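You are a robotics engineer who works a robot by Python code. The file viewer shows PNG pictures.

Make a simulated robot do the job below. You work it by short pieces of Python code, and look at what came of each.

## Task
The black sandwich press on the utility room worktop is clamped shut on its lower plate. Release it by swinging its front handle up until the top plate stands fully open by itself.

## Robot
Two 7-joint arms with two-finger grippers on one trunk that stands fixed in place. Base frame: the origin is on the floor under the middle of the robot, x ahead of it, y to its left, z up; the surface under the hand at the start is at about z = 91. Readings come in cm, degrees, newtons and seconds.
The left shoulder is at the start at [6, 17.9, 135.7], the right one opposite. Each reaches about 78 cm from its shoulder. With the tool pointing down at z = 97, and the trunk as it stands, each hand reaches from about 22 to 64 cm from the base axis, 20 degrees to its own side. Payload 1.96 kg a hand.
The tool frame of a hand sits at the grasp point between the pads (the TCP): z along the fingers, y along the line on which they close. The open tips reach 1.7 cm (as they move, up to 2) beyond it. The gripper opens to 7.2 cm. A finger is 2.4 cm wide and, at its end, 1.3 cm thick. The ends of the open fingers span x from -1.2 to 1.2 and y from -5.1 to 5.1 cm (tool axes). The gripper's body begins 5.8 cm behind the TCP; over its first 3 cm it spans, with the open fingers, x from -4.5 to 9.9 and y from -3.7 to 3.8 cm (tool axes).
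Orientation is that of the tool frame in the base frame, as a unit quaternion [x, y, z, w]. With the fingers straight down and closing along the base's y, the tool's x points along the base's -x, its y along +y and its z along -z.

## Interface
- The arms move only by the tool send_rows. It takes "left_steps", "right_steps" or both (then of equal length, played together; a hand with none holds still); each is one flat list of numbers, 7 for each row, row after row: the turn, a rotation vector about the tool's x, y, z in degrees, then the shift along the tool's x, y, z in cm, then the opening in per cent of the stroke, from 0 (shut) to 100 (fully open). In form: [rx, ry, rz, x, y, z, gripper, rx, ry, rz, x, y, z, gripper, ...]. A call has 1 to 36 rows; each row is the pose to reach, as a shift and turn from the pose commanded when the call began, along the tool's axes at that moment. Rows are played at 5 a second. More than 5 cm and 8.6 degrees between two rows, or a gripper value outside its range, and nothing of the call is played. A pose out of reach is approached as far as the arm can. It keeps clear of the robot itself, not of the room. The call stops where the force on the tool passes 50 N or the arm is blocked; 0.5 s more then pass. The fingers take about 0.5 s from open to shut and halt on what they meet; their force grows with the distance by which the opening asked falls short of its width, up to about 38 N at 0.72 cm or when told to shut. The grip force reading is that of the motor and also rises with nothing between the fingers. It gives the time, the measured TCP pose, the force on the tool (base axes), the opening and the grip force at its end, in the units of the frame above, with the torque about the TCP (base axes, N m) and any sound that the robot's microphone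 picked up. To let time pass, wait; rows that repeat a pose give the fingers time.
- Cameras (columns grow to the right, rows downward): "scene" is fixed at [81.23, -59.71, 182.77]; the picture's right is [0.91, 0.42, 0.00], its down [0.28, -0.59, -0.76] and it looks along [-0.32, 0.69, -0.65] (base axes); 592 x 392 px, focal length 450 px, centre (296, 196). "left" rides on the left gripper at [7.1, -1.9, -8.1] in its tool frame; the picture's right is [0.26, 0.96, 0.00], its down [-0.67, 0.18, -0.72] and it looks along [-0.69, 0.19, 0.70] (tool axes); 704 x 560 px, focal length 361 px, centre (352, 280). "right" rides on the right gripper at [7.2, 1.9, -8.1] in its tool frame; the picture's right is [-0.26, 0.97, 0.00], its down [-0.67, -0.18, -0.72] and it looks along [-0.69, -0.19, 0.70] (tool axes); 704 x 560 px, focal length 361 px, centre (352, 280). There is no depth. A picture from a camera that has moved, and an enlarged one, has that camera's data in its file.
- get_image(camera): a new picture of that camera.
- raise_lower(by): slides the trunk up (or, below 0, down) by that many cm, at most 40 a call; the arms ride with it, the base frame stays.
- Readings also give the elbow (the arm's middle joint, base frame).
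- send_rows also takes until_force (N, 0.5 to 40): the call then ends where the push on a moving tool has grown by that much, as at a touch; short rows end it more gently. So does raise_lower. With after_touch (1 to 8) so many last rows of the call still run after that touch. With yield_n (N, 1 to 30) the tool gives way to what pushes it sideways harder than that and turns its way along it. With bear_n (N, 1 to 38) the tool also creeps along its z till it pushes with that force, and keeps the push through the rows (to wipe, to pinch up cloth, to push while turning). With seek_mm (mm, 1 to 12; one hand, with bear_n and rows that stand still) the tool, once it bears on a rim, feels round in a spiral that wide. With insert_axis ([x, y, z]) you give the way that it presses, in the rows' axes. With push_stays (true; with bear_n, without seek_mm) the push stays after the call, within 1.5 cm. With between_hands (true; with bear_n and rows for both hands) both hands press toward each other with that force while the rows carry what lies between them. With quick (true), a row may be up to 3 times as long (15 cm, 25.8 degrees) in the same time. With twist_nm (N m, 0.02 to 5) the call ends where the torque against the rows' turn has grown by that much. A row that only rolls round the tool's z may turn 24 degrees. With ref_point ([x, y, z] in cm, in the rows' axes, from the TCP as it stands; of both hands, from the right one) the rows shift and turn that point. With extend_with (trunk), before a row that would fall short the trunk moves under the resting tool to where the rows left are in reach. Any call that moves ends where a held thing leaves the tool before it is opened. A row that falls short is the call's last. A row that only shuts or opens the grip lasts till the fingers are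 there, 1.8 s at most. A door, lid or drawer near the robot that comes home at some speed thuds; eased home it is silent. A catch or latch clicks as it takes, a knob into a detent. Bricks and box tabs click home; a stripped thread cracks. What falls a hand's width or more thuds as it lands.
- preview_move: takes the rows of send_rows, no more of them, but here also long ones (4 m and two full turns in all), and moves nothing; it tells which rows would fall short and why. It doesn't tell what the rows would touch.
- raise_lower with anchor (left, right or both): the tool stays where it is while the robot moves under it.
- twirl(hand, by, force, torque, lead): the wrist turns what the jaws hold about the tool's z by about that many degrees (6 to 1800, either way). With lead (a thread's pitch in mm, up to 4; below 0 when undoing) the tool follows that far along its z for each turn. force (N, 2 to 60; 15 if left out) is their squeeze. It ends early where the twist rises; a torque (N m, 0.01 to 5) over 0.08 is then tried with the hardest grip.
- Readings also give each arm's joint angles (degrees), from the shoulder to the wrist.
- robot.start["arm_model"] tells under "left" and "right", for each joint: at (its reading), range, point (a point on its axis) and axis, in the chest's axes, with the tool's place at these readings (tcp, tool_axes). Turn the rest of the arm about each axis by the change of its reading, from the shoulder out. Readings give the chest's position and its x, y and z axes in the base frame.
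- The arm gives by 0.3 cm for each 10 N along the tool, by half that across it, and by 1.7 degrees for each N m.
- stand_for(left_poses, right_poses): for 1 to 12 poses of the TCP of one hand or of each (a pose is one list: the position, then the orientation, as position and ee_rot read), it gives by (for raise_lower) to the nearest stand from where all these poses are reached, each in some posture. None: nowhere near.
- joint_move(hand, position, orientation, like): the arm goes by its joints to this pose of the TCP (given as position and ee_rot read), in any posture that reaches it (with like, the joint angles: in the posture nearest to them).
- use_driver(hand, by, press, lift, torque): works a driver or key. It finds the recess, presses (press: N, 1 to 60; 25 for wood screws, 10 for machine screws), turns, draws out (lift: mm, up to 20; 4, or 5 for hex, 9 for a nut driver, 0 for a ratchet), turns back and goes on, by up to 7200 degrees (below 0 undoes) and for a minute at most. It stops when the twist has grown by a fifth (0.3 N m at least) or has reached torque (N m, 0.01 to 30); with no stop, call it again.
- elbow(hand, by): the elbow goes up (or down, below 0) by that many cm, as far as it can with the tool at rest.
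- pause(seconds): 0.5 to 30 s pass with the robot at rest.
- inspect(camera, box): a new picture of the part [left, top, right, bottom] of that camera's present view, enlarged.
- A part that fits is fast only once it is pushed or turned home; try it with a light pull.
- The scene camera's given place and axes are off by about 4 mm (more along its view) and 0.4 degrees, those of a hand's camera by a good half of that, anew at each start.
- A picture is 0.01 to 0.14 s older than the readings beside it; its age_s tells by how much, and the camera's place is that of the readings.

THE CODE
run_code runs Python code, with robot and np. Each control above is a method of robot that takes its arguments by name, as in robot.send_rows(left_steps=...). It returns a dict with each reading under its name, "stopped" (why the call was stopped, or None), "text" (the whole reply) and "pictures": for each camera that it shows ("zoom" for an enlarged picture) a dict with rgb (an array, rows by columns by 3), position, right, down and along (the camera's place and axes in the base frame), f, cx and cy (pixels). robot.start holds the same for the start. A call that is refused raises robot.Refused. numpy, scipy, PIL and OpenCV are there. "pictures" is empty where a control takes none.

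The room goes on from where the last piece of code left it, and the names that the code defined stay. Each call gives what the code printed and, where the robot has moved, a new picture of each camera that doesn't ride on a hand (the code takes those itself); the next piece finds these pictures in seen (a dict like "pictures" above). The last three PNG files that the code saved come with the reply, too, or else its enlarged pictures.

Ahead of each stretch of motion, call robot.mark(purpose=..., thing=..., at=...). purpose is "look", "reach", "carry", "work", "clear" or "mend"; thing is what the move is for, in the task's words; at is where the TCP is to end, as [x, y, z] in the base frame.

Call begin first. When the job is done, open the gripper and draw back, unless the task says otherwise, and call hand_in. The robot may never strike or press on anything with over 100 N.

Request:
begin()

```text
The code runs in /workdir/runs/start0.
time: 0.0
left_position: [53.22, 17.12, 150.88]
left_ee_rot: [0.0, 1.0, 0.0, -0.002]
left_contact_force: [-0.3, -0.5, 0.8]
left_moment: [-0.03, 0.04, -0.01]
left_opening: 7.21
left_grip_force: 0.1
left_joint angles: [17.6, 42.4, 56.8, 33.2, 141.6, -114.4, -167.2]
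left_elbow: [25.61, 21.16, 154.18]
right_position: [46.4, -30.9, 150.71]
right_ee_rot: [0.0, 1.0, -0.001, 0.0]
right_contact_force: [-1.1, -0.7, 0.2]
right_moment: [-0.01, 0.0, 0.01]
right_opening: 7.18
right_grip_force: 0.0
right_joint angles: [-24.5, 46.6, -96.9, 59.3, -127.0, -115.1, 133.9]
right_elbow: [24.84, -12.85, 154.75]
trunk travel left (down, up): [-90.2, 8.8]
chest position: [0.4, -0.03, 135.61]
chest axes: [[1.0, 0.0, -0.0024], [0.0, 1.0, 0.0001], [0.0024, -0.0001, 1.0]]
at 0 s; pictures: scene
```

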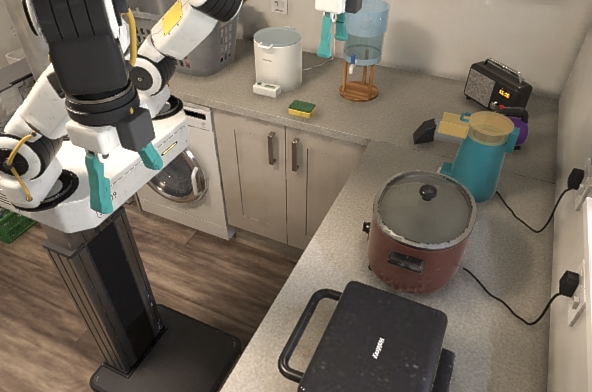

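```python
from PIL import Image
import json
print({k:v for k,v in robot.start.items() if k not in ('pictures',)})
P={}
for c in ['scene','left','right']:
    r=robot.get_image(camera=c)
    p=r['pictures'][c]
    P[c]=p
    print(c,{k:v for k,v in p.items() if k!='rgb'})
    im=Image.fromarray(p['rgb'])
    if c=='scene': im=im.resize((1184,784),Image.LANCZOS)
    im.save(c+'.png')
```

```text
{'stopped': None, 'text': 'time: 0.0\nleft_position: [53.22, 17.12, 150.88]\nleft_ee_rot: [0.0, 1.0, 0.0, -0.002]\nleft_contact_force: [-0.3, -0.5, 0.8]\nleft_moment: [-0.03, 0.04, -0.01]\nleft_opening: 7.21\nleft_grip_force: 0.1\nleft_joint angles: [17.6, 42.4, 56.8, 33.2, 141.6, -114.4, -167.2]\nleft_elbow: [25.61, 21.16, 154.18]\nright_position: [46.4, -30.9, 150.71]\nright_ee_rot: [0.0, 1.0, -0.001, 0.0]\nright_contact_force: [-1.1, -0.7, 0.2]\nright_moment: [-0.01, 0.0, 0.01]\nright_opening: 7.18\nright_grip_force: 0.0\nright_joint angles: [-24.5, 46.6, -96.9, 59.3, -127.0, -115.1, 133.9]\nright_elbow: [24.84, -12.85, 154.75]\ntrunk travel left (down, up): [-90.2, 8.8]\nchest position: [0.4, -0.03, 135.61]\nchest axes: [[1.0, 0.0, -0.0024], [0.0, 1.0, 0.0001], [0.0024, -0.0001, 1.0]]', 'time': 0.0, 'left_position': [53.22, 17.12, 150.88], 'left_ee_rot': [0.0, 1.0, 0.0, -0.002], 'left_contact_force': [-0.3, -0.5, 0.8], 'left_moment': [-0.03, 0.04, -0.01], 'left_opening': 7.21, 'left_grip_force': 0.1, 'left_joint angles': [17.6, 42.4, 56.8, 33.2, 141.6, -114.4, -167.2], 'left_elbow': [25.61, 21.16, 154.18], 'right_position': [46.4, -30.9, 150.71], 'right_ee_rot': [0.0, 1.0, -0.001, 0.0], 'right_contact_force': [-1.1, -0.7, 0.2], 'right_moment': [-0.01, 0.0, 0.01], 'right_opening': 7.18, 'right_grip_force': 0.0, 'right_joint angles': [-24.5, 46.6, -96.9, 59.3, -127.0, -115.1, 133.9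], 'right_elbow': [24.84, -12.85, 154.75], 'trunk travel left (down, up)': [-90.2, 8.8], 'chest position': [0.4, -0.03, 135.61], 'chest axes': [[1.0, 0.0, -0.0024], [0.0, 1.0, 0.0001], [0.0024, -0.0001, 1.0]], 'arm_model': {'left': {'at': [17.56, 42.44, 56.83, 33.25, 141.62, -114.43, -167.25], 'range': [[-129.0, 129.0], [-18.0, 155.0], [-147.0, 147.0], [2.0, 147.0], [-164.0, 164.0], [-115.0, 55.0], [-172.0, 172.0]], 'point': [[5.7, 17.86, -9.95], [5.68, 17.86, 0.05], [10.87, 19.51, 6.04], [25.2, 21.02, 18.74], [33.46, 21.36, 25.38], [52.33, 17.09, 34.26], [52.36, 17.09, 27.26]], 'axis': [[-0.0024, 0.0001, 1.0], [-0.3017, 0.9534, -0.0008], [-0.6417, -0.2036, -0.7395], [0.4252, 0.708, -0.5639], [-0.8866, 0.2004, -0.4169], [-0.2203, -0.9754, -0.0006], [-0.0036, 0.0003, 1.0]], 'slides': [False, False, False, False, False, False, False], 'tcp': [52.4, 17.08, 15.46], 'tool_axes': [[-1.0, -0.0005, -0.0036], [-0.0005, 1.0, -0.0003], [0.0036, -0.0003, -1.0]]}, 'right': {'at': [-24.46, 46.6, -96.87, 59.34, -127.03, -115.1, 133.86], 'range': [[-129.0, 129.0], [-18.0, 155.0], [-147.0, 147.0], [2.0, 147.0], [-164.0, 164.0], [-115.0, 55.0], [-172.0, 172.0]], 'point': [[5.7, -17.85, -9.95], [5.68, -17.85, 0.05], [11.02, -15.41, 5.63], [24.65, -12.96, 18.95], [32.28, -16.96, 25.11], [45.6, -30.86, 34.2], [45.63, -30.86, 27.2]], 'axis': [[0.0024, -0.0001, -1.0], [-0.4141, 0.9102, -0.001], [0.6597, 0.3009, 0.6886], [0.6721, 0.1736, -0.7198], [0.6256, -0.6531, 0.4267], [-0.721, -0.693, -0.0036], [0.0046, 0.0005, -1.0]], 'slides': [False, False, False, False, False, False, False], 'tcp': [45.69, -30.85, 15.4], 'tool_axes': [[-1.0, -0.0001, -0.0046], [-0.0001, 1.0, 0.0005], [0.0046, 0.0005, -1.0]]}}}
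scene {'position': array([ 81.23, -59.71, 182.77]), 'right': array([0.9055, 0.4242, 0.    ]), 'down': array([ 0.2763, -0.5898, -0.7588]), 'along': array([-0.3219,  0.6871, -0.6513]), 'f': 449.5, 'cx': 296.0, 'cy': 196.0, 'age_s': 0.095}
left {'position': array([ 46.03,  15.1 , 158.94]), 'right': array([-0.262,  0.965, -0.   ]), 'down': array([0.6753, 0.1833, 0.7144]), 'along': array([ 0.6894,  0.1871, -0.6997]), 'f': 360.7, 'cx': 352.0, 'cy': 280.0, 'age_s': 0.086}
right {'position': array([ 39.24, -28.91, 159.02]), 'right': array([ 2.621e-01,  9.650e-01, -2.000e-04]), 'down': array([ 0.6742, -0.183 ,  0.7155]), 'along': array([ 0.6905, -0.1876, -0.6986]), 'f': 360.7, 'cx': 352.0, 'cy': 280.0, 'age_s': 0.066}
at 0 s; pictures: scene.png, left.png, right.png
```

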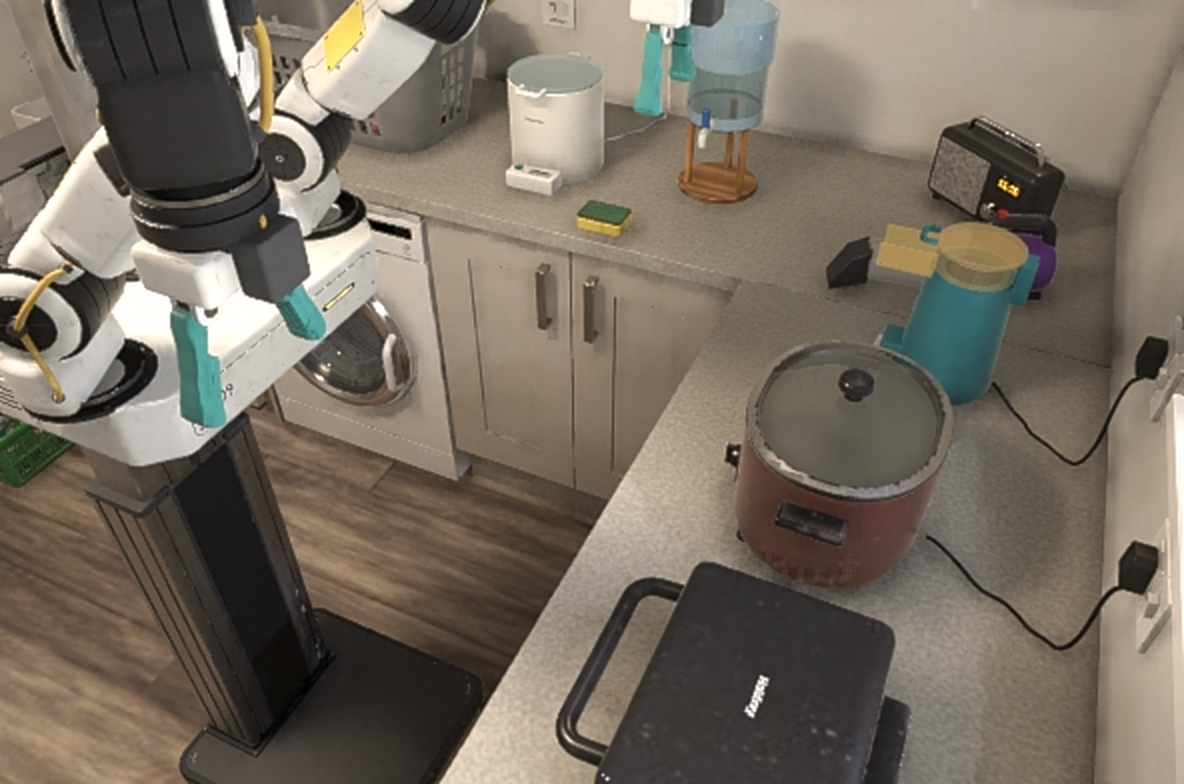

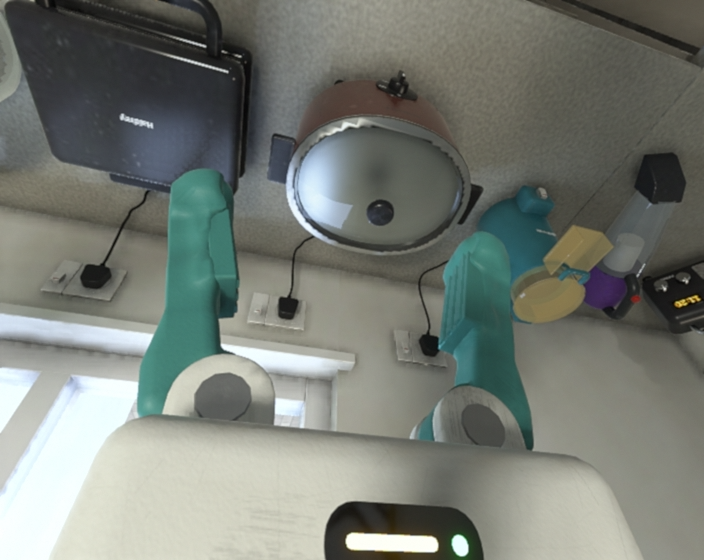

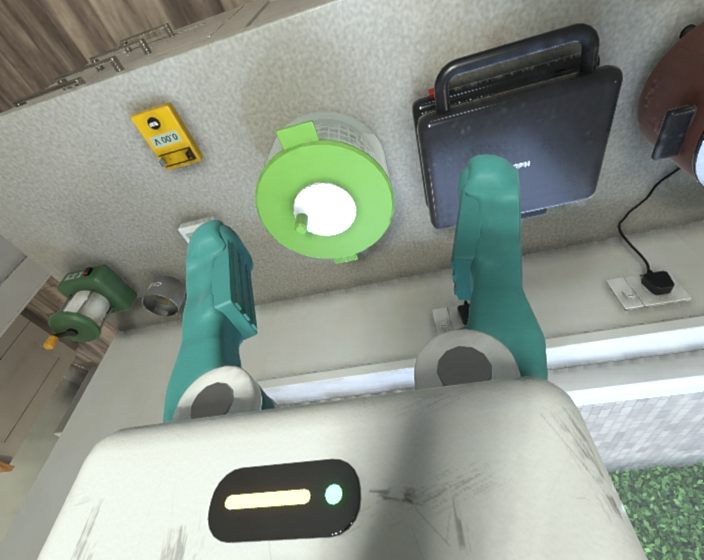

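```python
Z={}
for c,b in [('scene',[255,260,475,392]),('left',[0,0,280,220]),('right',[395,10,645,240])]:
    r=robot.inspect(camera=c,box=b)
    p=r['pictures']['zoom']; Z[c]=p
    print(c,p['rgb'].shape,{k:v for k,v in p.items() if k!='rgb'})
    Image.fromarray(p['rgb']).save('z'+c+'.png')
```

```text
scene (392, 592, 3) {'position': array([ 81.23, -59.71, 182.77]), 'right': array([0.9055, 0.4242, 0.    ]), 'down': array([ 0.2763, -0.5898, -0.7588]), 'along': array([-0.3219,  0.6871, -0.6513]), 'f': 1209.7, 'cx': 110.3, 'cy': -135.4, 'age_s': 0.095}
left (560, 704, 3) {'position': array([ 46.03,  15.1 , 158.94]), 'right': array([-0.262,  0.965, -0.   ]), 'down': array([0.6753, 0.1833, 0.7144]), 'along': array([ 0.6894,  0.1871, -0.6997]), 'f': 907.0, 'cx': 885.0, 'cy': 704.0, 'age_s': 0.086}
right (560, 704, 3) {'position': array([ 39.24, -28.91, 159.02]), 'right': array([ 2.621e-01,  9.650e-01, -2.000e-04]), 'down': array([ 0.6742, -0.183 ,  0.7155]), 'along': array([ 0.6905, -0.1876, -0.6986]), 'f': 878.3, 'cx': -57.0, 'cy': 657.4, 'age_s': 0.066}
at 0 s; pictures: zscene.png, zleft.png, zright.png
```

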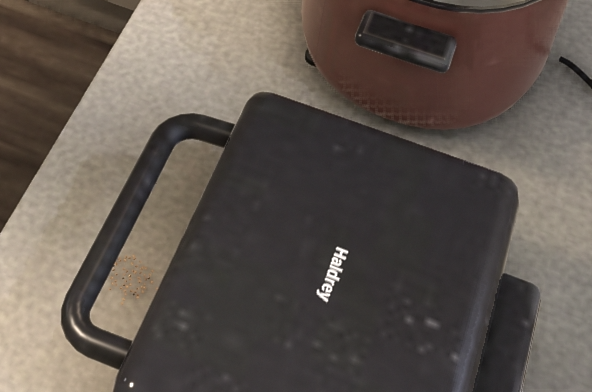

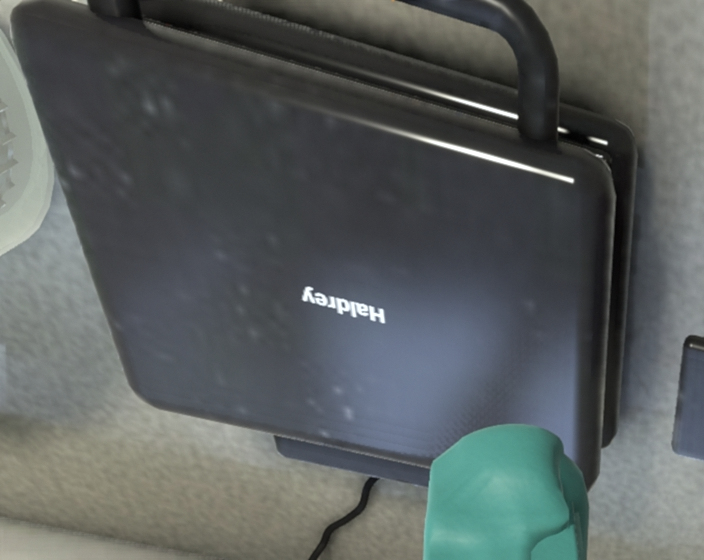

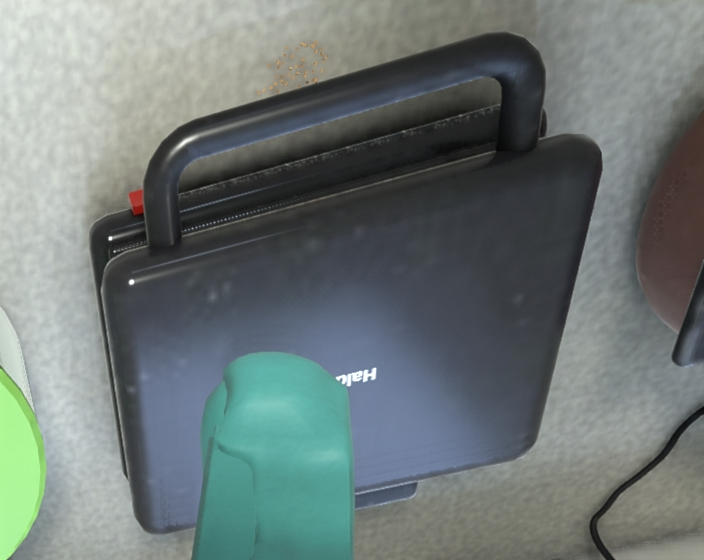

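```python
def ray(p,u,v):
    d=np.array(p['along'])+(u-p['cx'])/p['f']*np.array(p['right'])+(v-p['cy'])/p['f']*np.array(p['down'])
    return np.array(p['position']),d/np.linalg.norm(d)
def tri(obs):
    A=np.zeros((3,3));b=np.zeros(3);R=[]
    for p,u,v in obs:
        o,d=ray(p,u,v);M=np.eye(3)-np.outer(d,d);A+=M;b+=M@o;R.append((o,M))
    x=np.linalg.solve(A,b)
    return x.round(2),[round(float(np.linalg.norm(M@(x-o))),2) for o,M in R]
def onz(p,u,v,z):
    o,d=ray(p,u,v);return (o+d*(z-o[2])/d[2]).round(2)
def proj(p,X):
    d=np.array(X)-np.array(p['position'])
    return np.array([p['cx']+p['f']*(d@p['right'])/(d@p['along']),p['cy']+p['f']*(d@p['down'])/(d@p['along'])])
S,L,Rr=Z['scene'],Z['left'],Z['right']
print('H',tri([(S,341,251),(L,378,315),(Rr,370,375)]))
print('y',tri([(S,324,297),(L,308,297)]))
print('handle root +y',tri([(S,231,135),(L,538,143),(Rr,517,150)]))
print('handle root -y',tri([(S,125,355),(L,115,14),(Rr,163,247)]))
print('handle corner +y',tri([(S,174,128),(L,520,18),(Rr,516,53)]))
print('handle corner -y',tri([(S,77,322),(Rr,172,152)]))
print('lid front +y corner',tri([(S,258,96),(L,603,162),(Rr,594,143)]))
print('lid rear +y corner',tri([(S,513,183),(Rr,530,452)]))
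print('lid rear -y corner',tri([(L,142,400),(Rr,142,527)]))
print('hinge block +y',tri([(S,538,287),(Rr,415,495)]))
for c,b in [('right',[400,15,520,135]),('right',[520,10,640,130]),('scene',[400,310,480,392])]:
    r=robot.inspect(camera=c,box=b)
```

```text
H (array([ 75.72,  -8.46, 103.52]), [0.16, 0.36, 0.47])
y (array([ 75.88, -12.46, 103.76]), [0.07, 0.07])
handle root +y (array([ 64.43,   0.  , 100.72]), [0.17, 0.54, 0.4])
handle root -y (array([ 64.33, -20.98, 100.8 ]), [0.1, 0.3, 0.22])
handle corner +y (array([ 59.33,  -0.86, 100.01]), [0.2, 0.26, 0.4])
handle corner -y (array([ 59.46, -19.52,  98.9 ]), [0.26, 0.26])
lid front +y corner (array([ 64.79,   3.92, 101.44]), [0.37, 0.17, 0.29])
lid rear +y corner (array([ 86.19,   4.31, 101.68]), [0.09, 0.09])
lid rear -y corner (array([ 86.21, -24.82, 102.01]), [0.74, 0.74])
hinge block +y (array([89.76, -2.72, 99.76]), [0.16, 0.16])
at 0 s; pictures: 008_zoom.png, 009_zoom.png, 010_zoom.png
```

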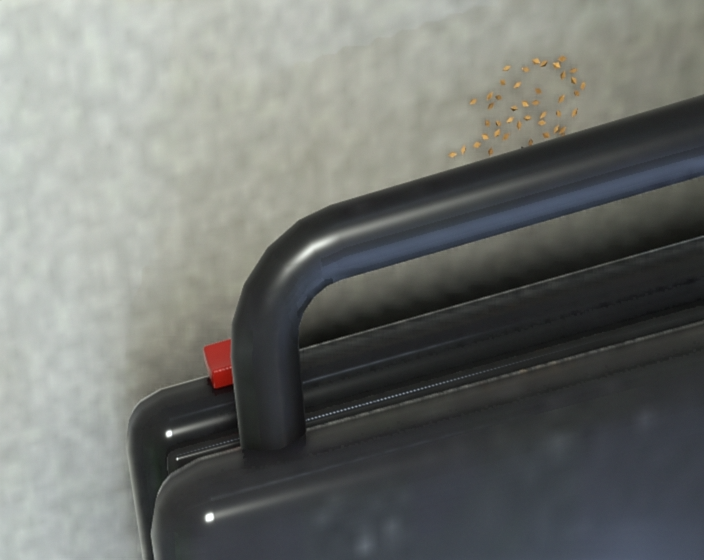

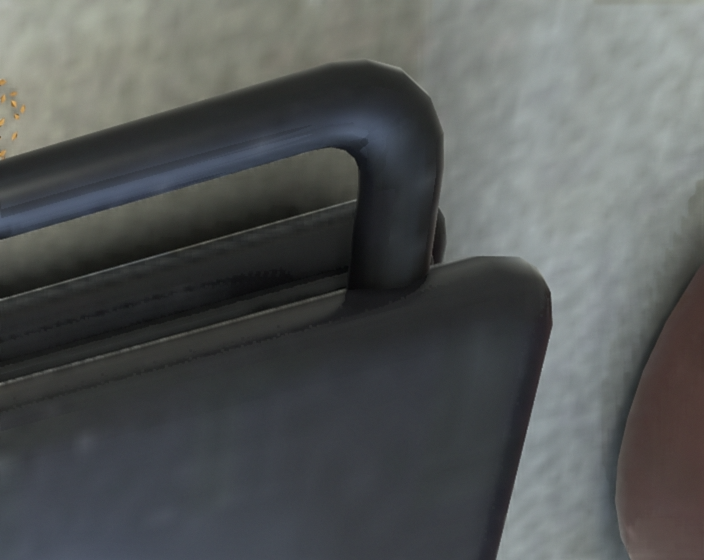

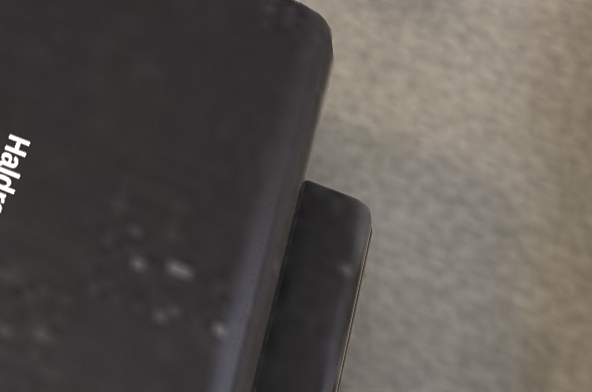

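```python
from scipy.spatial.transform import Rotation as Rot
from scipy.optimize import least_squares, minimize
AM=robot.start['arm_model']
CA=np.array(robot.start['chest axes']).T
CP=np.array(robot.start['chest position'])
def fk(q,hand='right',cp=None,allp=False):
    m=AM[hand];cp=CP if cp is None else np.array(cp)
    R=np.eye(3);t=np.zeros(3);pts=[]
    for i in range(7):
        a=np.array(m['axis'][i]);a/=np.linalg.norm(a);p=np.array(m['point'][i])
        pts.append(cp+CA@(R@p+t))
        Ri=Rot.from_rotvec(a*np.radians(q[i]-m['at'][i])).as_matrix()
        t=R@(p-Ri@p)+t;R=R@Ri
    pos=cp+CA@(R@np.array(m['tcp'])+t);Rt=CA@R@np.array(m['tool_axes']).T
    return (pos,Rt,pts) if allp else (pos,Rt)
q0=robot.start['right_joint angles']
print(fk(q0))
rng=np.array(AM['right']['range'])
best=[]
for k in range(10):
    x0=rng[:,0]+np.random.rand(7)*(rng[:,1]-rng[:,0])
    r=minimize(lambda q:-fk(q)[0][0],x0,bounds=rng)
    print(r.x.round(0),fk(r.x)[0].round(2))
# worktop edge, wall
for uv in [(222,392),(300,259),(370,141)]: print('edge',onz(P['scene'],*uv,91))
for uv in [(548,392),(552,250),(556,150)]: print('back',onz(P['scene'],*uv,91))
print('crumbs',tri([(S,131,275),(Rr,300,66)]))
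print('spinner top', onz(P['right'],325,208,107),onz(P['right'],394,200,107))
```

```text
(array([ 46.14481092, -30.84760791, 150.91901166]), array([[-1.00000938e+00, -4.65679189e-04,  2.82026532e-03],
       [-4.67414415e-04,  1.00000002e+00,  1.16606571e-04],
       [-2.82026924e-03,  1.15753474e-04, -1.00000961e+00]]))
[  -4.   96. -142.   14.    0.   -6.  -12.] [ 83.59 -17.88 135.65]
[ -7.  88. -77.  13. 164.   6.  52.] [ 83.59 -17.88 135.64]
[  6.  93. 118.  14.  -0.  -6. 109.] [ 83.59 -17.88 135.64]
[ -7.  91. -98.  14.  -0.  -6.  93.] [ 83.59 -17.88 135.64]
[   4.   84.   33.   13.  164.    6. -112.] [ 83.59 -17.88 135.64]
[ -1.  83. -12.  14. 164.   6.  89.] [ 83.59 -17.89 135.6 ]
[  -6.   94. -123.   14.    0.   -6.   22.] [ 83.59 -17.88 135.65]
[-129.  -18.  147.   27.   91.   55.   70.] [ 35.52 -50.42 190.98]
[ -6.  86. -59.  14.  -0.  -6. 107.] [ 83.59 -17.88 135.64]
[  7.  89.  80.  13. 164.   6. -57.] [ 83.59 -17.88 135.64]
edge [ 48.48 -26.06  91.  ]
edge [47.91 13.96 91.  ]
edge [47.27 76.54 91.  ]
back [109.84   2.68  91.  ]
back [109.29  46.32  91.  ]
back [109.    99.12  91.  ]
crumbs (array([59.43, -9.5 , 89.99]), [0.25, 0.25])
spinner top [ 72.4  -42.72 107.  ] [ 73.92 -31.01 107.  ]
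at 0 s; pictures: none, as the robot has not moved
```

```python
import cv2
ZZ={}
for n,c,b in [('s','scene',[268,278,388,392]),('l','left',[130,0,260,104]),('r','right',[425,15,610,162])]:
    ZZ[n]=robot.inspect(camera=c,box=b)['pictures']['zoom']
    print(n,ZZ[n]['rgb'].shape,ZZ[n]['f'])
def draw(p,polys,name,scale=1):
    im=np.ascontiguousarray(p['rgb']).copy()
    if scale!=1: im=cv2.resize(im,None,fx=scale,fy=scale,interpolation=cv2.INTER_CUBIC)
    for pts,col in polys:
        uv=np.array([proj(p,X)*scale for X in pts])
        cv2.polylines(im,[np.round(uv*16).astype(np.int32)],False,col,1,cv2.LINE_AA,4)
    Image.fromarray(im).save(name)
polys=[([[64.4,-21,100.5],[58.8,-21,100.5],[58.8,0,100.5],[64.4,0,100.5]],(255,0,0)),
       ([[64.4,-25,101.5],[64.4,4.3,101.5],[86.9,4.3,101.5],[86.9,-25,101.5],[64.4,-25,101.5]],(0,255,0))]
for n in ZZ: draw(ZZ[n],polys,'o'+n+'.png',1.5)
```

```text
s (392, 592, 3) 1545.8
l (560, 704, 3) 1942.4
r (560, 704, 3) 1372.8
at 0 s; pictures: os.png, ol.png, or.png
```

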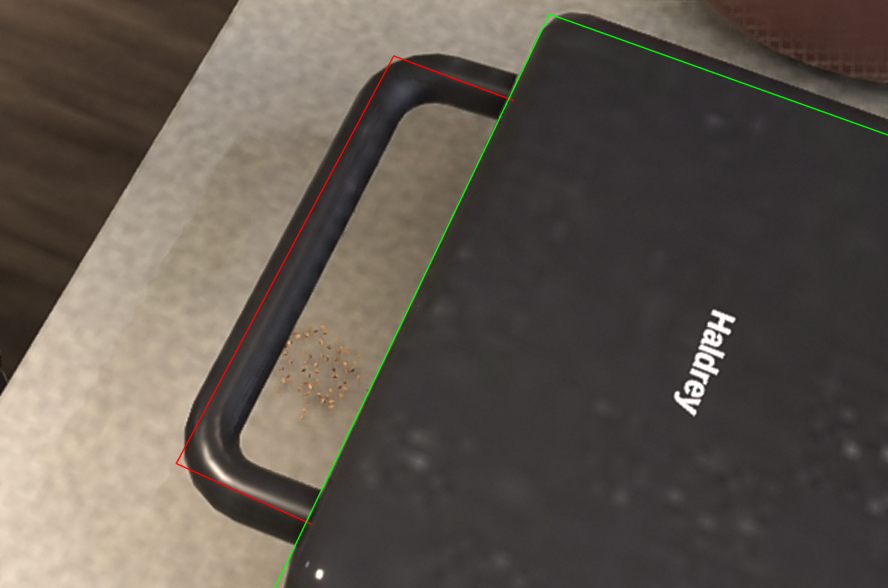

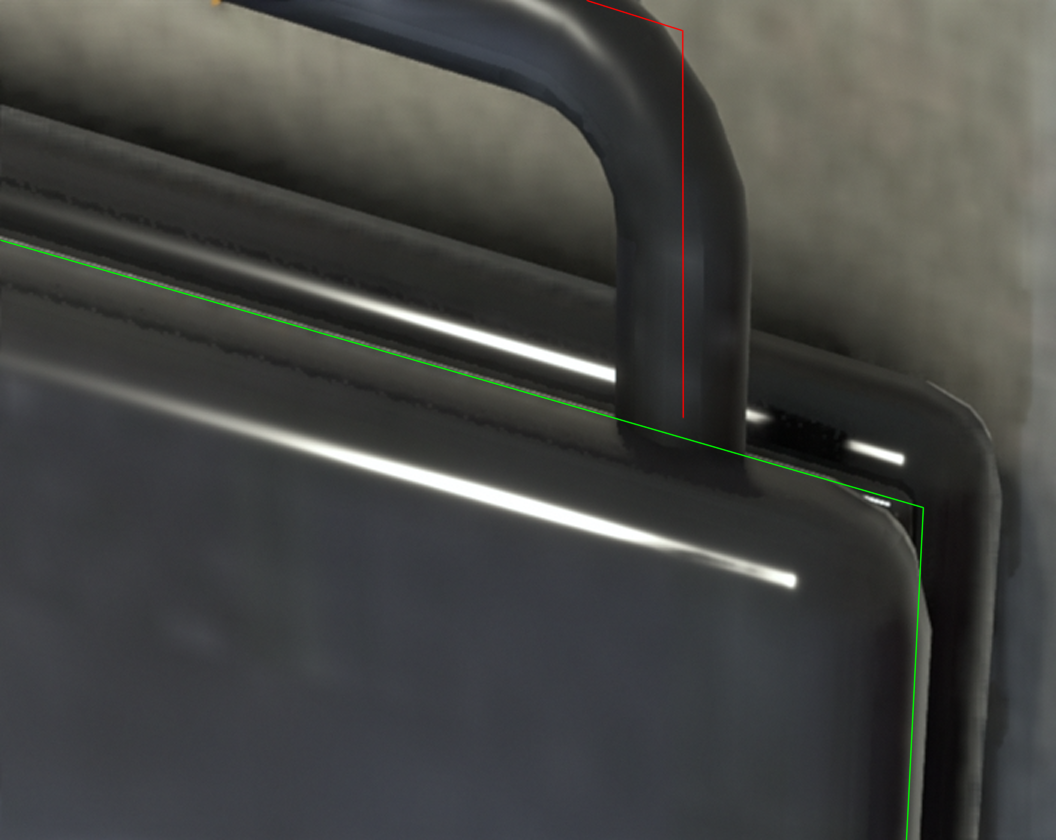

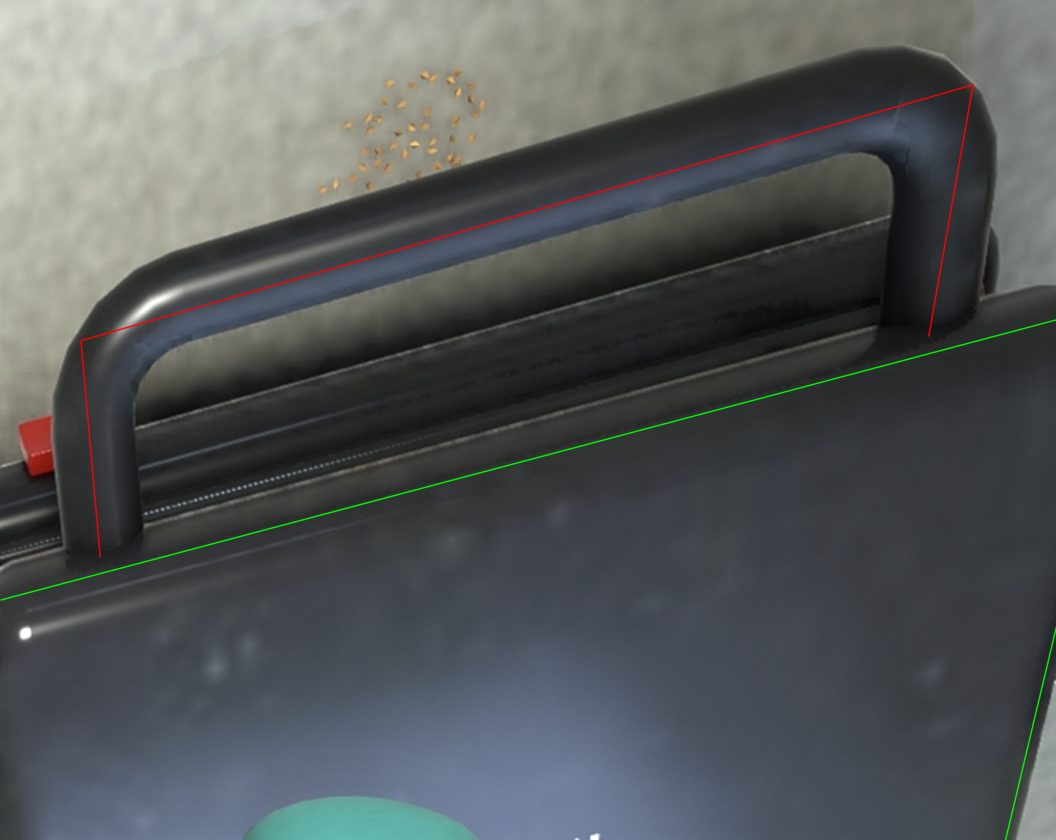

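```python
def Rtool(phi,s=1,yaw=0):
    z=np.array([np.cos(np.radians(phi)),0,-np.sin(np.radians(phi))]);x=np.array([0,s,0.]);y=np.cross(z,x)
    return Rot.from_euler('z',yaw,degrees=True)*Rot.from_matrix(np.c_[x,y,z])
def rows_for(p0,R0,poses):
    out=[]
    for p,R,g in poses:
        out+=list((R0.inv()*R).as_rotvec(degrees=True))+list(R0.inv().apply(np.array(p)-p0))+[g]
    return [float(v) for v in out]
p0=np.array(robot.start['right_position']);R0=Rot.from_quat(robot.start['right_ee_rot'])
H=np.array([87.3,98.5]);B0=np.array([58.9,100.0]);Y=-14.5
def bar(th,H=None,B=None):
    H=globals()['H'] if H is None else H;B=B0 if B is None else B
    c,s=np.cos(np.radians(th)),np.sin(np.radians(th));d=B-H
    return np.array([H[0]+c*d[0]+s*d[1],Y,H[1]-s*d[0]+c*d[1]])
for s in (1,-1):
    poses=[(bar(0)-Rtool(25,s).apply([0,0,9]),Rtool(25,s),80)]
    for th in list(range(0,75,10))+[74,76,78,80]:
        poses.append((bar(th),Rtool(25-19*min(th/70,1),s),30))
    r=robot.preview_move(right_steps=rows_for(p0,R0,poses))
    print(s,r['text'])
    r=robot.stand_for(right_poses=[list(map(float,p))+list(map(float,R.as_quat())) for p,R,g in poses[:11]])
    print(r['text'])
print([bar(t).round(1) for t in (70,74,76,78,80,85)])
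def ik(p,R,q,cp=None,w=0.02):
    q=np.array(q,float)
    def f(x):
        pp,RR=fk(x,cp=cp)
        return np.r_[pp-p,(Rot.from_matrix(RR)*R.inv()).as_rotvec(degrees=True)*0.4,w*(x-q)]
    r=least_squares(f,np.clip(q,rng[:,0]+.01,rng[:,1]-.01),bounds=(rng[:,0],rng[:,1]))
    return r.x,np.linalg.norm(r.fun[:6])
from scipy.spatial.transform import Slerp
for s in (1,-1):
    q=np.array(q0);Rg=Rtool(25,s);pg=bar(0)-Rg.apply([0,0,9]);sl=Slerp([0,1],Rot.concatenate([R0,Rg]))
    cp=CP-[0,0,9];print('roll',s)
    for t in np.linspace(0,1,21):
        q,e=ik((p0-[0,0,9])*(1-t)+pg*t,sl(t),q,cp)
        if round(t*20)%5==0: print(round(t,2),q.round(0),round(e,2),fk(q,cp=cp,allp=True)[2][3].round(0))
    for th in range(0,81,4):
        q,e=ik(bar(th),Rtool(25-22*min(th/76,1),s),q,cp)
        if th%8==0:print('th',th,q.round(0),round(e,2),fk(q,cp=cp,allp=True)[2][3].round(0))
```

```text
1 right hand would fall short: row 13 (row 13: the arm is stretched; short by 0.8 cm and 0.0 degrees; no clear posture reaches the last pose from here; with extend_with the robot looks for a place from which the rows are in reach)
by: None
-1 right hand would fall short: row 1, 13 (row 1: the arm would meet the robot's body; short by 6.4 cm and 14.0 degrees; no clear posture reaches the last pose from here; with extend_with the robot looks for a place from which the rows are in reach)
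by: None
[array([ 79. , -14.5, 125.7]), array([ 80.9, -14.5, 126.2]), array([ 81.9, -14.5, 126.4]), array([ 82.9, -14.5, 126.6]), array([ 83.8, -14.5, 126.7]), array([ 86.3, -14.5, 126.9])]
roll 1
0.0 [ -24.   47.  -96.   59. -127. -115.  134.] 0.0 [ 25. -13. 145.]
0.25 [ -44.   51. -101.   93. -112.  -97.  146.] 0.02 [ 23.  -6. 144.]
0.5 [-57.  55. -96. 119. -88. -78. 153.] 0.01 [ 21.  -2. 142.]
0.75 [-62.  60. -77. 133. -47. -62. 151.] 0.03 [ 20.   2. 140.]
1.0 [-65.  74. -52. 129.   7. -54. 149.] 0.03 [ 20.   5. 132.]
th 0 [-54.  83. -51. 107.   6. -46. 149.] 0.04 [ 24.   2. 128.]
th 8 [-56.  78. -54. 110.   4. -46. 150.] 0.01 [ 24.   3. 130.]
th 16 [-56.  74. -58. 111.   1. -45. 150.] 0.01 [ 23.   3. 132.]
th 24 [-56.  71. -61. 110.  -1. -43. 150.] 0.01 [ 23.   2. 134.]
th 32 [-55.  68. -63. 107.  -4. -41. 151.] 0.01 [ 23.   1. 135.]
th 40 [-52.  67. -64. 101.  -6. -38. 152.] 0.01 [ 24.   0. 136.]
th 48 [-49.  67. -65.  94.  -7. -35. 153.] 0.01 [ 25.  -1. 136.]
th 56 [-44.  68. -64.  84.  -8. -31. 154.] 0.01 [ 27.  -2. 135.]
th 64 [-37.  70. -64.  71.  -8. -26. 155.] 0.02 [ 29.  -5. 134.]
th 72 [-29.  75. -63.  54.  -7. -19. 156.] 0.03 [ 31.  -8. 132.]
th 80 [-12.  83. -56.  21. -12.  -5. 158.] 0.51 [ 33. -15. 128.]
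roll -1
0.0 [ -24.   47.  -96.   59. -127. -115.  134.] 0.0 [ 25. -13. 145.]
0.25 [ -56.   55. -106.   97. -123.  -82.  110.] 0.02 [ 21.  -2. 143.]
0.5 [ -73.   60. -100.  122. -103.  -51.   83.] 0.03 [ 16.   3. 141.]
0.75 [-78.  77. -83. 134. -48. -44.  37.] 0.05 [ 15.   7. 132.]
1.0 [-86. 110. -66. 129.   2. -51.  15.] 0.03 [ 11.   7. 116.]
th 0 [-71. 114. -71. 107.   2. -43.  14.] 0.04 [ 17.   4. 115.]
th 8 [-71. 111. -75. 110.  -1. -45.  15.] 0.01 [ 17.   4. 116.]
th 16 [-70. 108. -79. 111.  -4. -46.  15.] 0.01 [ 18.   5. 118.]
th 24 [-67. 105. -83. 110.  -7. -46.  16.] 0.01 [ 19.   5. 119.]
th 32 [-64. 102. -86. 107. -10. -45.  16.] 0.01 [ 21.   4. 121.]
th 40 [-60. 100. -90. 101. -12. -43.  17.] 0.01 [ 22.   3. 122.]
th 48 [-55.  97. -92.  94. -13. -40.  18.] 0.01 [ 24.   2. 123.]
th 56 [-49.  95. -94.  84. -14. -36.  18.] 0.01 [ 26.   0. 124.]
th 64 [-42.  94. -95.  71. -14. -30.  19.] 0.02 [ 28.  -2. 125.]
th 72 [-32.  92. -96.  54. -14. -22.  19.] 0.03 [ 31.  -6. 126.]
th 80 [-15.  89. -89.  22. -26.  -8.  25.] 0.56 [ 33. -14. 127.]
at 0 s; pictures: scene
```

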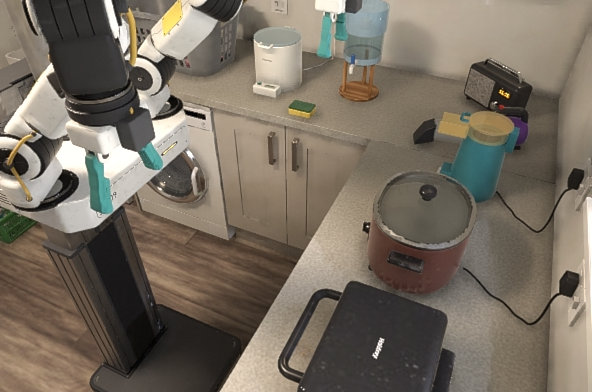

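```python
def ease(n):
    t=np.arange(1,n+1)/n
    a=0.25
    v=1/(1-a)
    return np.where(t<a,v*t*t/(2*a),np.where(t>1-a,1-v*(1-t)**2/(2*a),v*(t-a/2)))
def line(pa,Ra,ga,pb,Rb,gb,n):
    sl=Slerp([0,1],Rot.concatenate([Ra,Rb]))
    return [(np.array(pa)*(1-t)+np.array(pb)*t,sl(min(t,1)),ga*(1-t)+gb*t) for t in ease(n)]
Rg=Rtool(25);pg=bar(0)-Rg.apply([0,0,6.5]);print(pg)
up=np.array([0,0,8.])
poses=line(p0,R0,100,pg+up,Rg,72,20)
for th in list(range(0,75,10))+[74,76,78,79,80]:
    poses.append((bar(th)+up,Rtool(25-23*min(th/76,1)),30))
print(robot.preview_move(right_steps=rows_for(p0,R0,poses))['text'])
```

```text
[ 53.00899938 -14.5        102.7470187 ]
every row is in reach
at 0 s; pictures: scene
```

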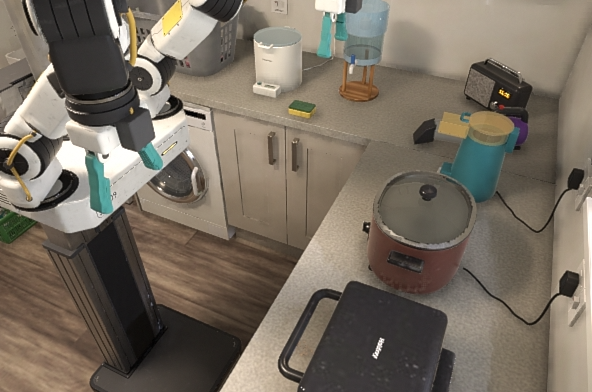

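```python
robot.mark(purpose='reach',thing='front handle of the sandwich press',at=[float(v) for v in bar(0)])
def show(r):
    for k in ['stopped','time','right_position','right_ee_rot','right_contact_force','right_moment','right_opening','right_grip_force','right_joint angles','right_elbow','chest position']:
        print(k,r.get(k))
    extra=[l for l in r['text'].split('\n') if not l.startswith(('left_','right_','time','chest','trunk'))]
    print(extra)
r=robot.raise_lower(by=-8);show(r)
pc=np.array(r['right_position']);Rc=Rot.from_quat(r['right_ee_rot'])
poses=line(pc,Rc,100,pg,Rg,72,20)
rows=rows_for(pc,Rc,poses)
pv=robot.preview_move(right_steps=rows)['text'];print(pv)
if 'every row' in pv:
    r=robot.send_rows(right_steps=rows);show(r)
    pc,Rc=pg.copy(),Rg
    A1=robot.get_image(camera='right')['pictures']['right']
    draw(A1,[([[58.9,-21,100],[58.9,0,100]],(255,0,0)),([[58.9,-21,100],[64.4,-21,100]],(255,0,0))],'a1.png',1.5)
```

```text
stopped None
time 1.6
right_position [46.37, -30.97, 142.88]
right_ee_rot [0.0, 1.0, -0.001, 0.0]
right_contact_force [0.4, 0.4, 0.3]
right_moment [-0.03, -0.02, 0.01]
right_opening 7.18
right_grip_force 0.1
right_joint angles [-24.4, 46.4, -96.6, 59.3, -127.3, -115.0, 133.9]
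right_elbow [25.09, -13.23, 146.47]
chest position [0.25, 0.04, 127.65]
[]
every row is in reach
stopped None
time 6.8
right_position [52.77, -14.25, 102.92]
right_ee_rot [0.597, 0.597, 0.381, 0.378]
right_contact_force [0.1, -0.8, -0.2]
right_moment [0.01, 0.03, 0.02]
right_opening 5.2
right_grip_force 0.1
right_joint angles [-55.9, 71.1, -45.5, 122.8, 8.8, -53.5, 138.8]
right_elbow [22.67, 2.53, 134.14]
chest position [0.27, 0.02, 127.73]
["right joints allow a turn about the tool's z of: [200.0, -70.0]"]
at 7 s; pictures: scene, a1.png
```

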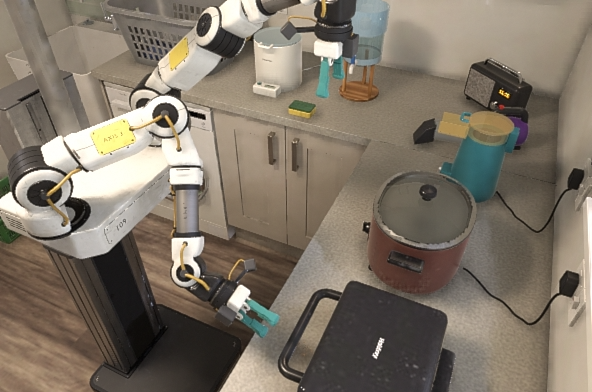

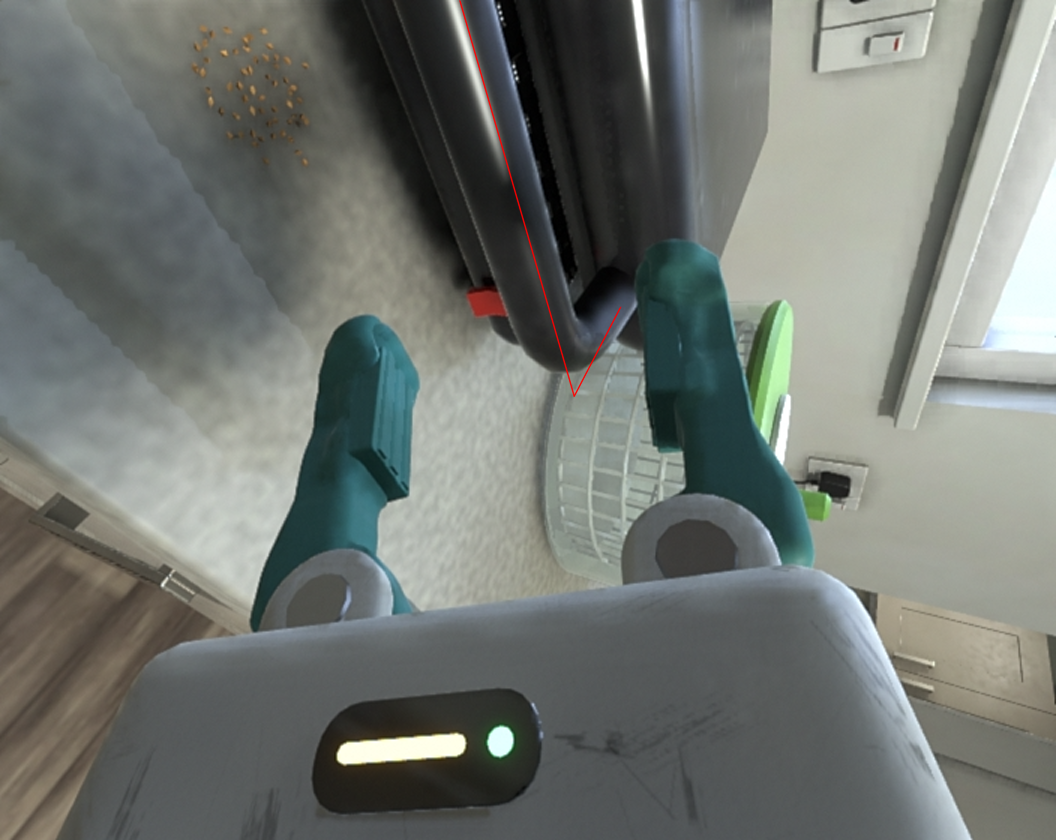

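```python
def linedist(p,u,v,a,dirn):
    o,d=ray(p,u,v);n=np.cross(d,dirn);n/=np.linalg.norm(n);return abs((a-o)@n)
E=[(A1,394/1.5,0,1),(A1,493/1.5,0,1),(A1,500/1.5,293/1.5,1),(A1,566/1.5,280/1.5,1),(A1,447/1.5,148/1.5,1),(A1,531/1.5,148/1.5,1),
   (ZZ['r'],500/1.5,154/1.5,.5),(ZZ['r'],500/1.5,251/1.5,.5),(ZZ['r'],800/1.5,68/1.5,.5),(ZZ['r'],800/1.5,166/1.5,.5),(ZZ['r'],250/1.5,228/1.5,.5),(ZZ['r'],250/1.5,322/1.5,.5),
   (ZZ['s'],265/1.5,260/1.5,.2),(ZZ['s'],328/1.5,260/1.5,.2)]
def f(x):
    a=np.array([x[0],Y,x[1]]);dn=np.array([x[3],1,0]);dn=dn/np.linalg.norm(dn)
    return [w*(linedist(p,u,v,a,dn)-x[2]) for p,u,v,w in E]
s=least_squares(f,[58.9,99.8,1.05,0]);print(s.x,s.fun.round(2))
print('crumbs',tri([(A1,252/1.5,88/1.5),(ZZ['r'],415/1.5,135/1.5)]))
print('switch',tri([(A1,485/1.5,316/1.5),(ZZ['r'],20/1.5,428/1.5)]))
A1z=robot.inspect(camera='right',box=[220,0,540,255])['pictures']['zoom']
im=(255*(A1z['rgb']/255.)**0.55).astype(np.uint8)
Image.fromarray(im).resize((1056,840),Image.LANCZOS).save('a1z.png')
Sz=robot.inspect(camera='scene',box=[200,270,380,390])['pictures']['zoom']
pm=np.array(r['right_position']);Rm=Rot.from_quat(r['right_ee_rot'])
fing=lambda pm,Rm,w:[([pm+Rm.apply([x,s*w/2,z]) for x,z in [(-1.2,-2),(-1.2,1.9),(1.2,1.9),(1.2,-2),(-1.2,-2)]],(255,255,0)) for s in (1,-1)]
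draw(Sz,fing(pm,Rm,5.2)+[([[s.x[0],-21,s.x[1]],[s.x[0],0,s.x[1]]],(255,0,0))],'sz.png',1.5)
draw(A1,fing(pm,Rm,5.2)+[([[s.x[0],-21,s.x[1]],[s.x[0],0,s.x[1]]],(255,0,0))],'a1.png',1.5)
```

```text
[ 5.87215651e+01  9.97537237e+01  1.03290091e+00 -3.32187374e-03] [-0.   -0.02 -0.02  0.03  0.   -0.01  0.03 -0.01 -0.   -0.    0.03 -0.02
 -0.05  0.09]
crumbs (array([59.43, -9.86, 91.08]), [0.39, 0.39])
switch (array([ 63.56, -21.71,  93.02]), [0.39, 0.39])
at 7 s; pictures: a1z.png, sz.png, a1.png
```

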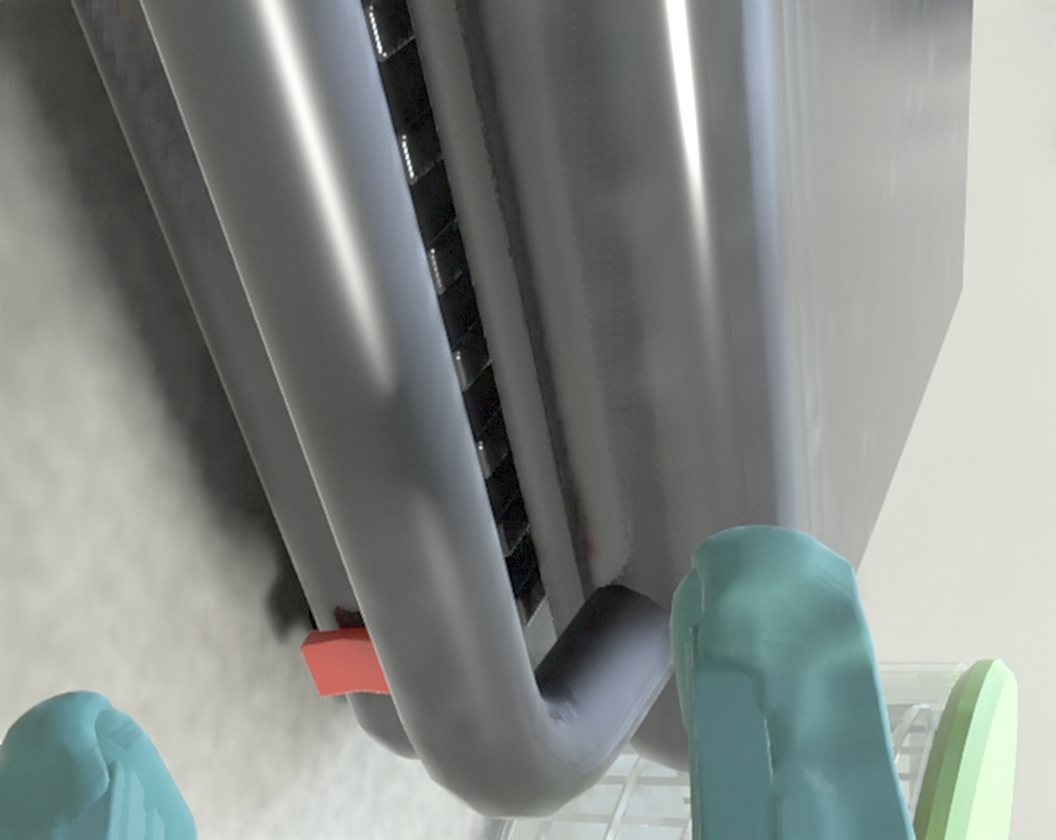

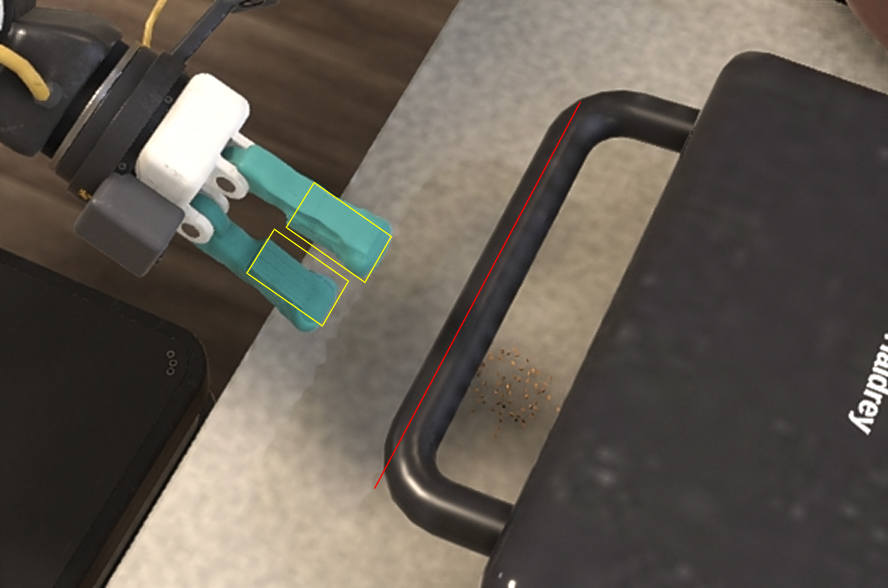

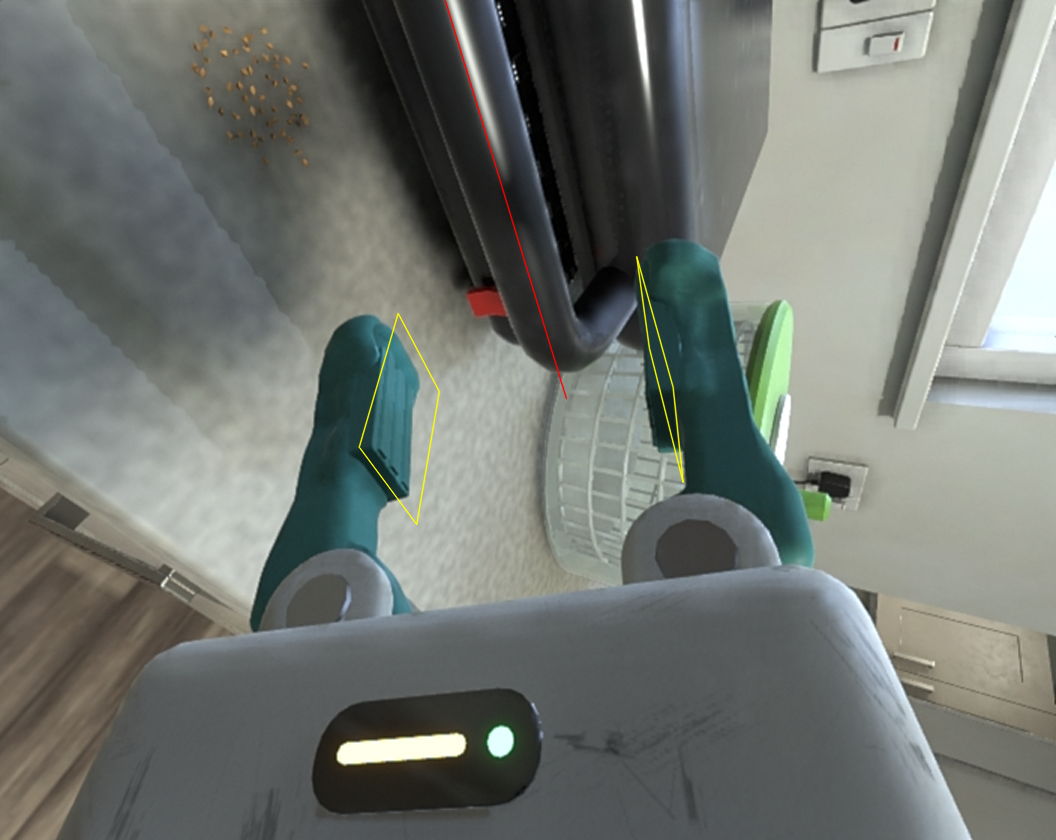

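```python
B0=np.array([58.85,99.9]);H=np.array([87.3,98.3]);Y=-14.3
pc=np.array(r['right_position']);Rc=Rot.from_quat(r['right_ee_rot'])
def go(poses,**kw):
    global pc,Rc,r
    r=robot.send_rows(right_steps=rows_for(pc,Rc,poses),**kw);show(r)
    if r['stopped'] is None: pc,Rc=np.array(poses[-1][0]),poses[-1][1]
    else: pc,Rc=np.array(r['right_position']),Rot.from_quat(r['right_ee_rot'])
    print('commanded',np.round(poses[-1][0],2))
pgr=bar(0)+Rg.apply([0,0,0.5])
robot.mark(purpose='reach',thing='front handle of the sandwich press',at=[float(v) for v in pgr])
poses=line(pc,Rc,72,pgr,Rg,72,7)
poses[-1]=(pgr,Rg,55)
poses+=[(pgr,Rg,34)]
go(poses)
A2=robot.get_image(camera='right')['pictures']['right']
pm=np.array(r['right_position']);Rm=Rot.from_quat(r['right_ee_rot'])
draw(A2,fing(pm,Rm,r['right_opening'])+[([[58.72,-21,99.75],[58.72,-9,99.75]],(255,0,0))],'a2.png',1.5)
```

```text
stopped None
time 9.0
right_position [59.49, -14.23, 99.57]
right_ee_rot [0.597, 0.598, 0.379, 0.379]
right_contact_force [-0.4, 0.5, 0.5]
right_moment [-0.01, -0.01, -0.01]
right_opening 2.43
right_grip_force 0.0
right_joint angles [-47.2, 79.1, -44.2, 103.9, 8.4, -46.0, 138.3]
right_elbow [26.03, 0.27, 130.2]
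chest position [0.3, 0.02, 127.73]
["right joints allow a turn about the tool's z of: [200.0, -60.0]"]
commanded [ 59.3  -14.3   99.69]
at 9 s; pictures: scene, a2.png
```

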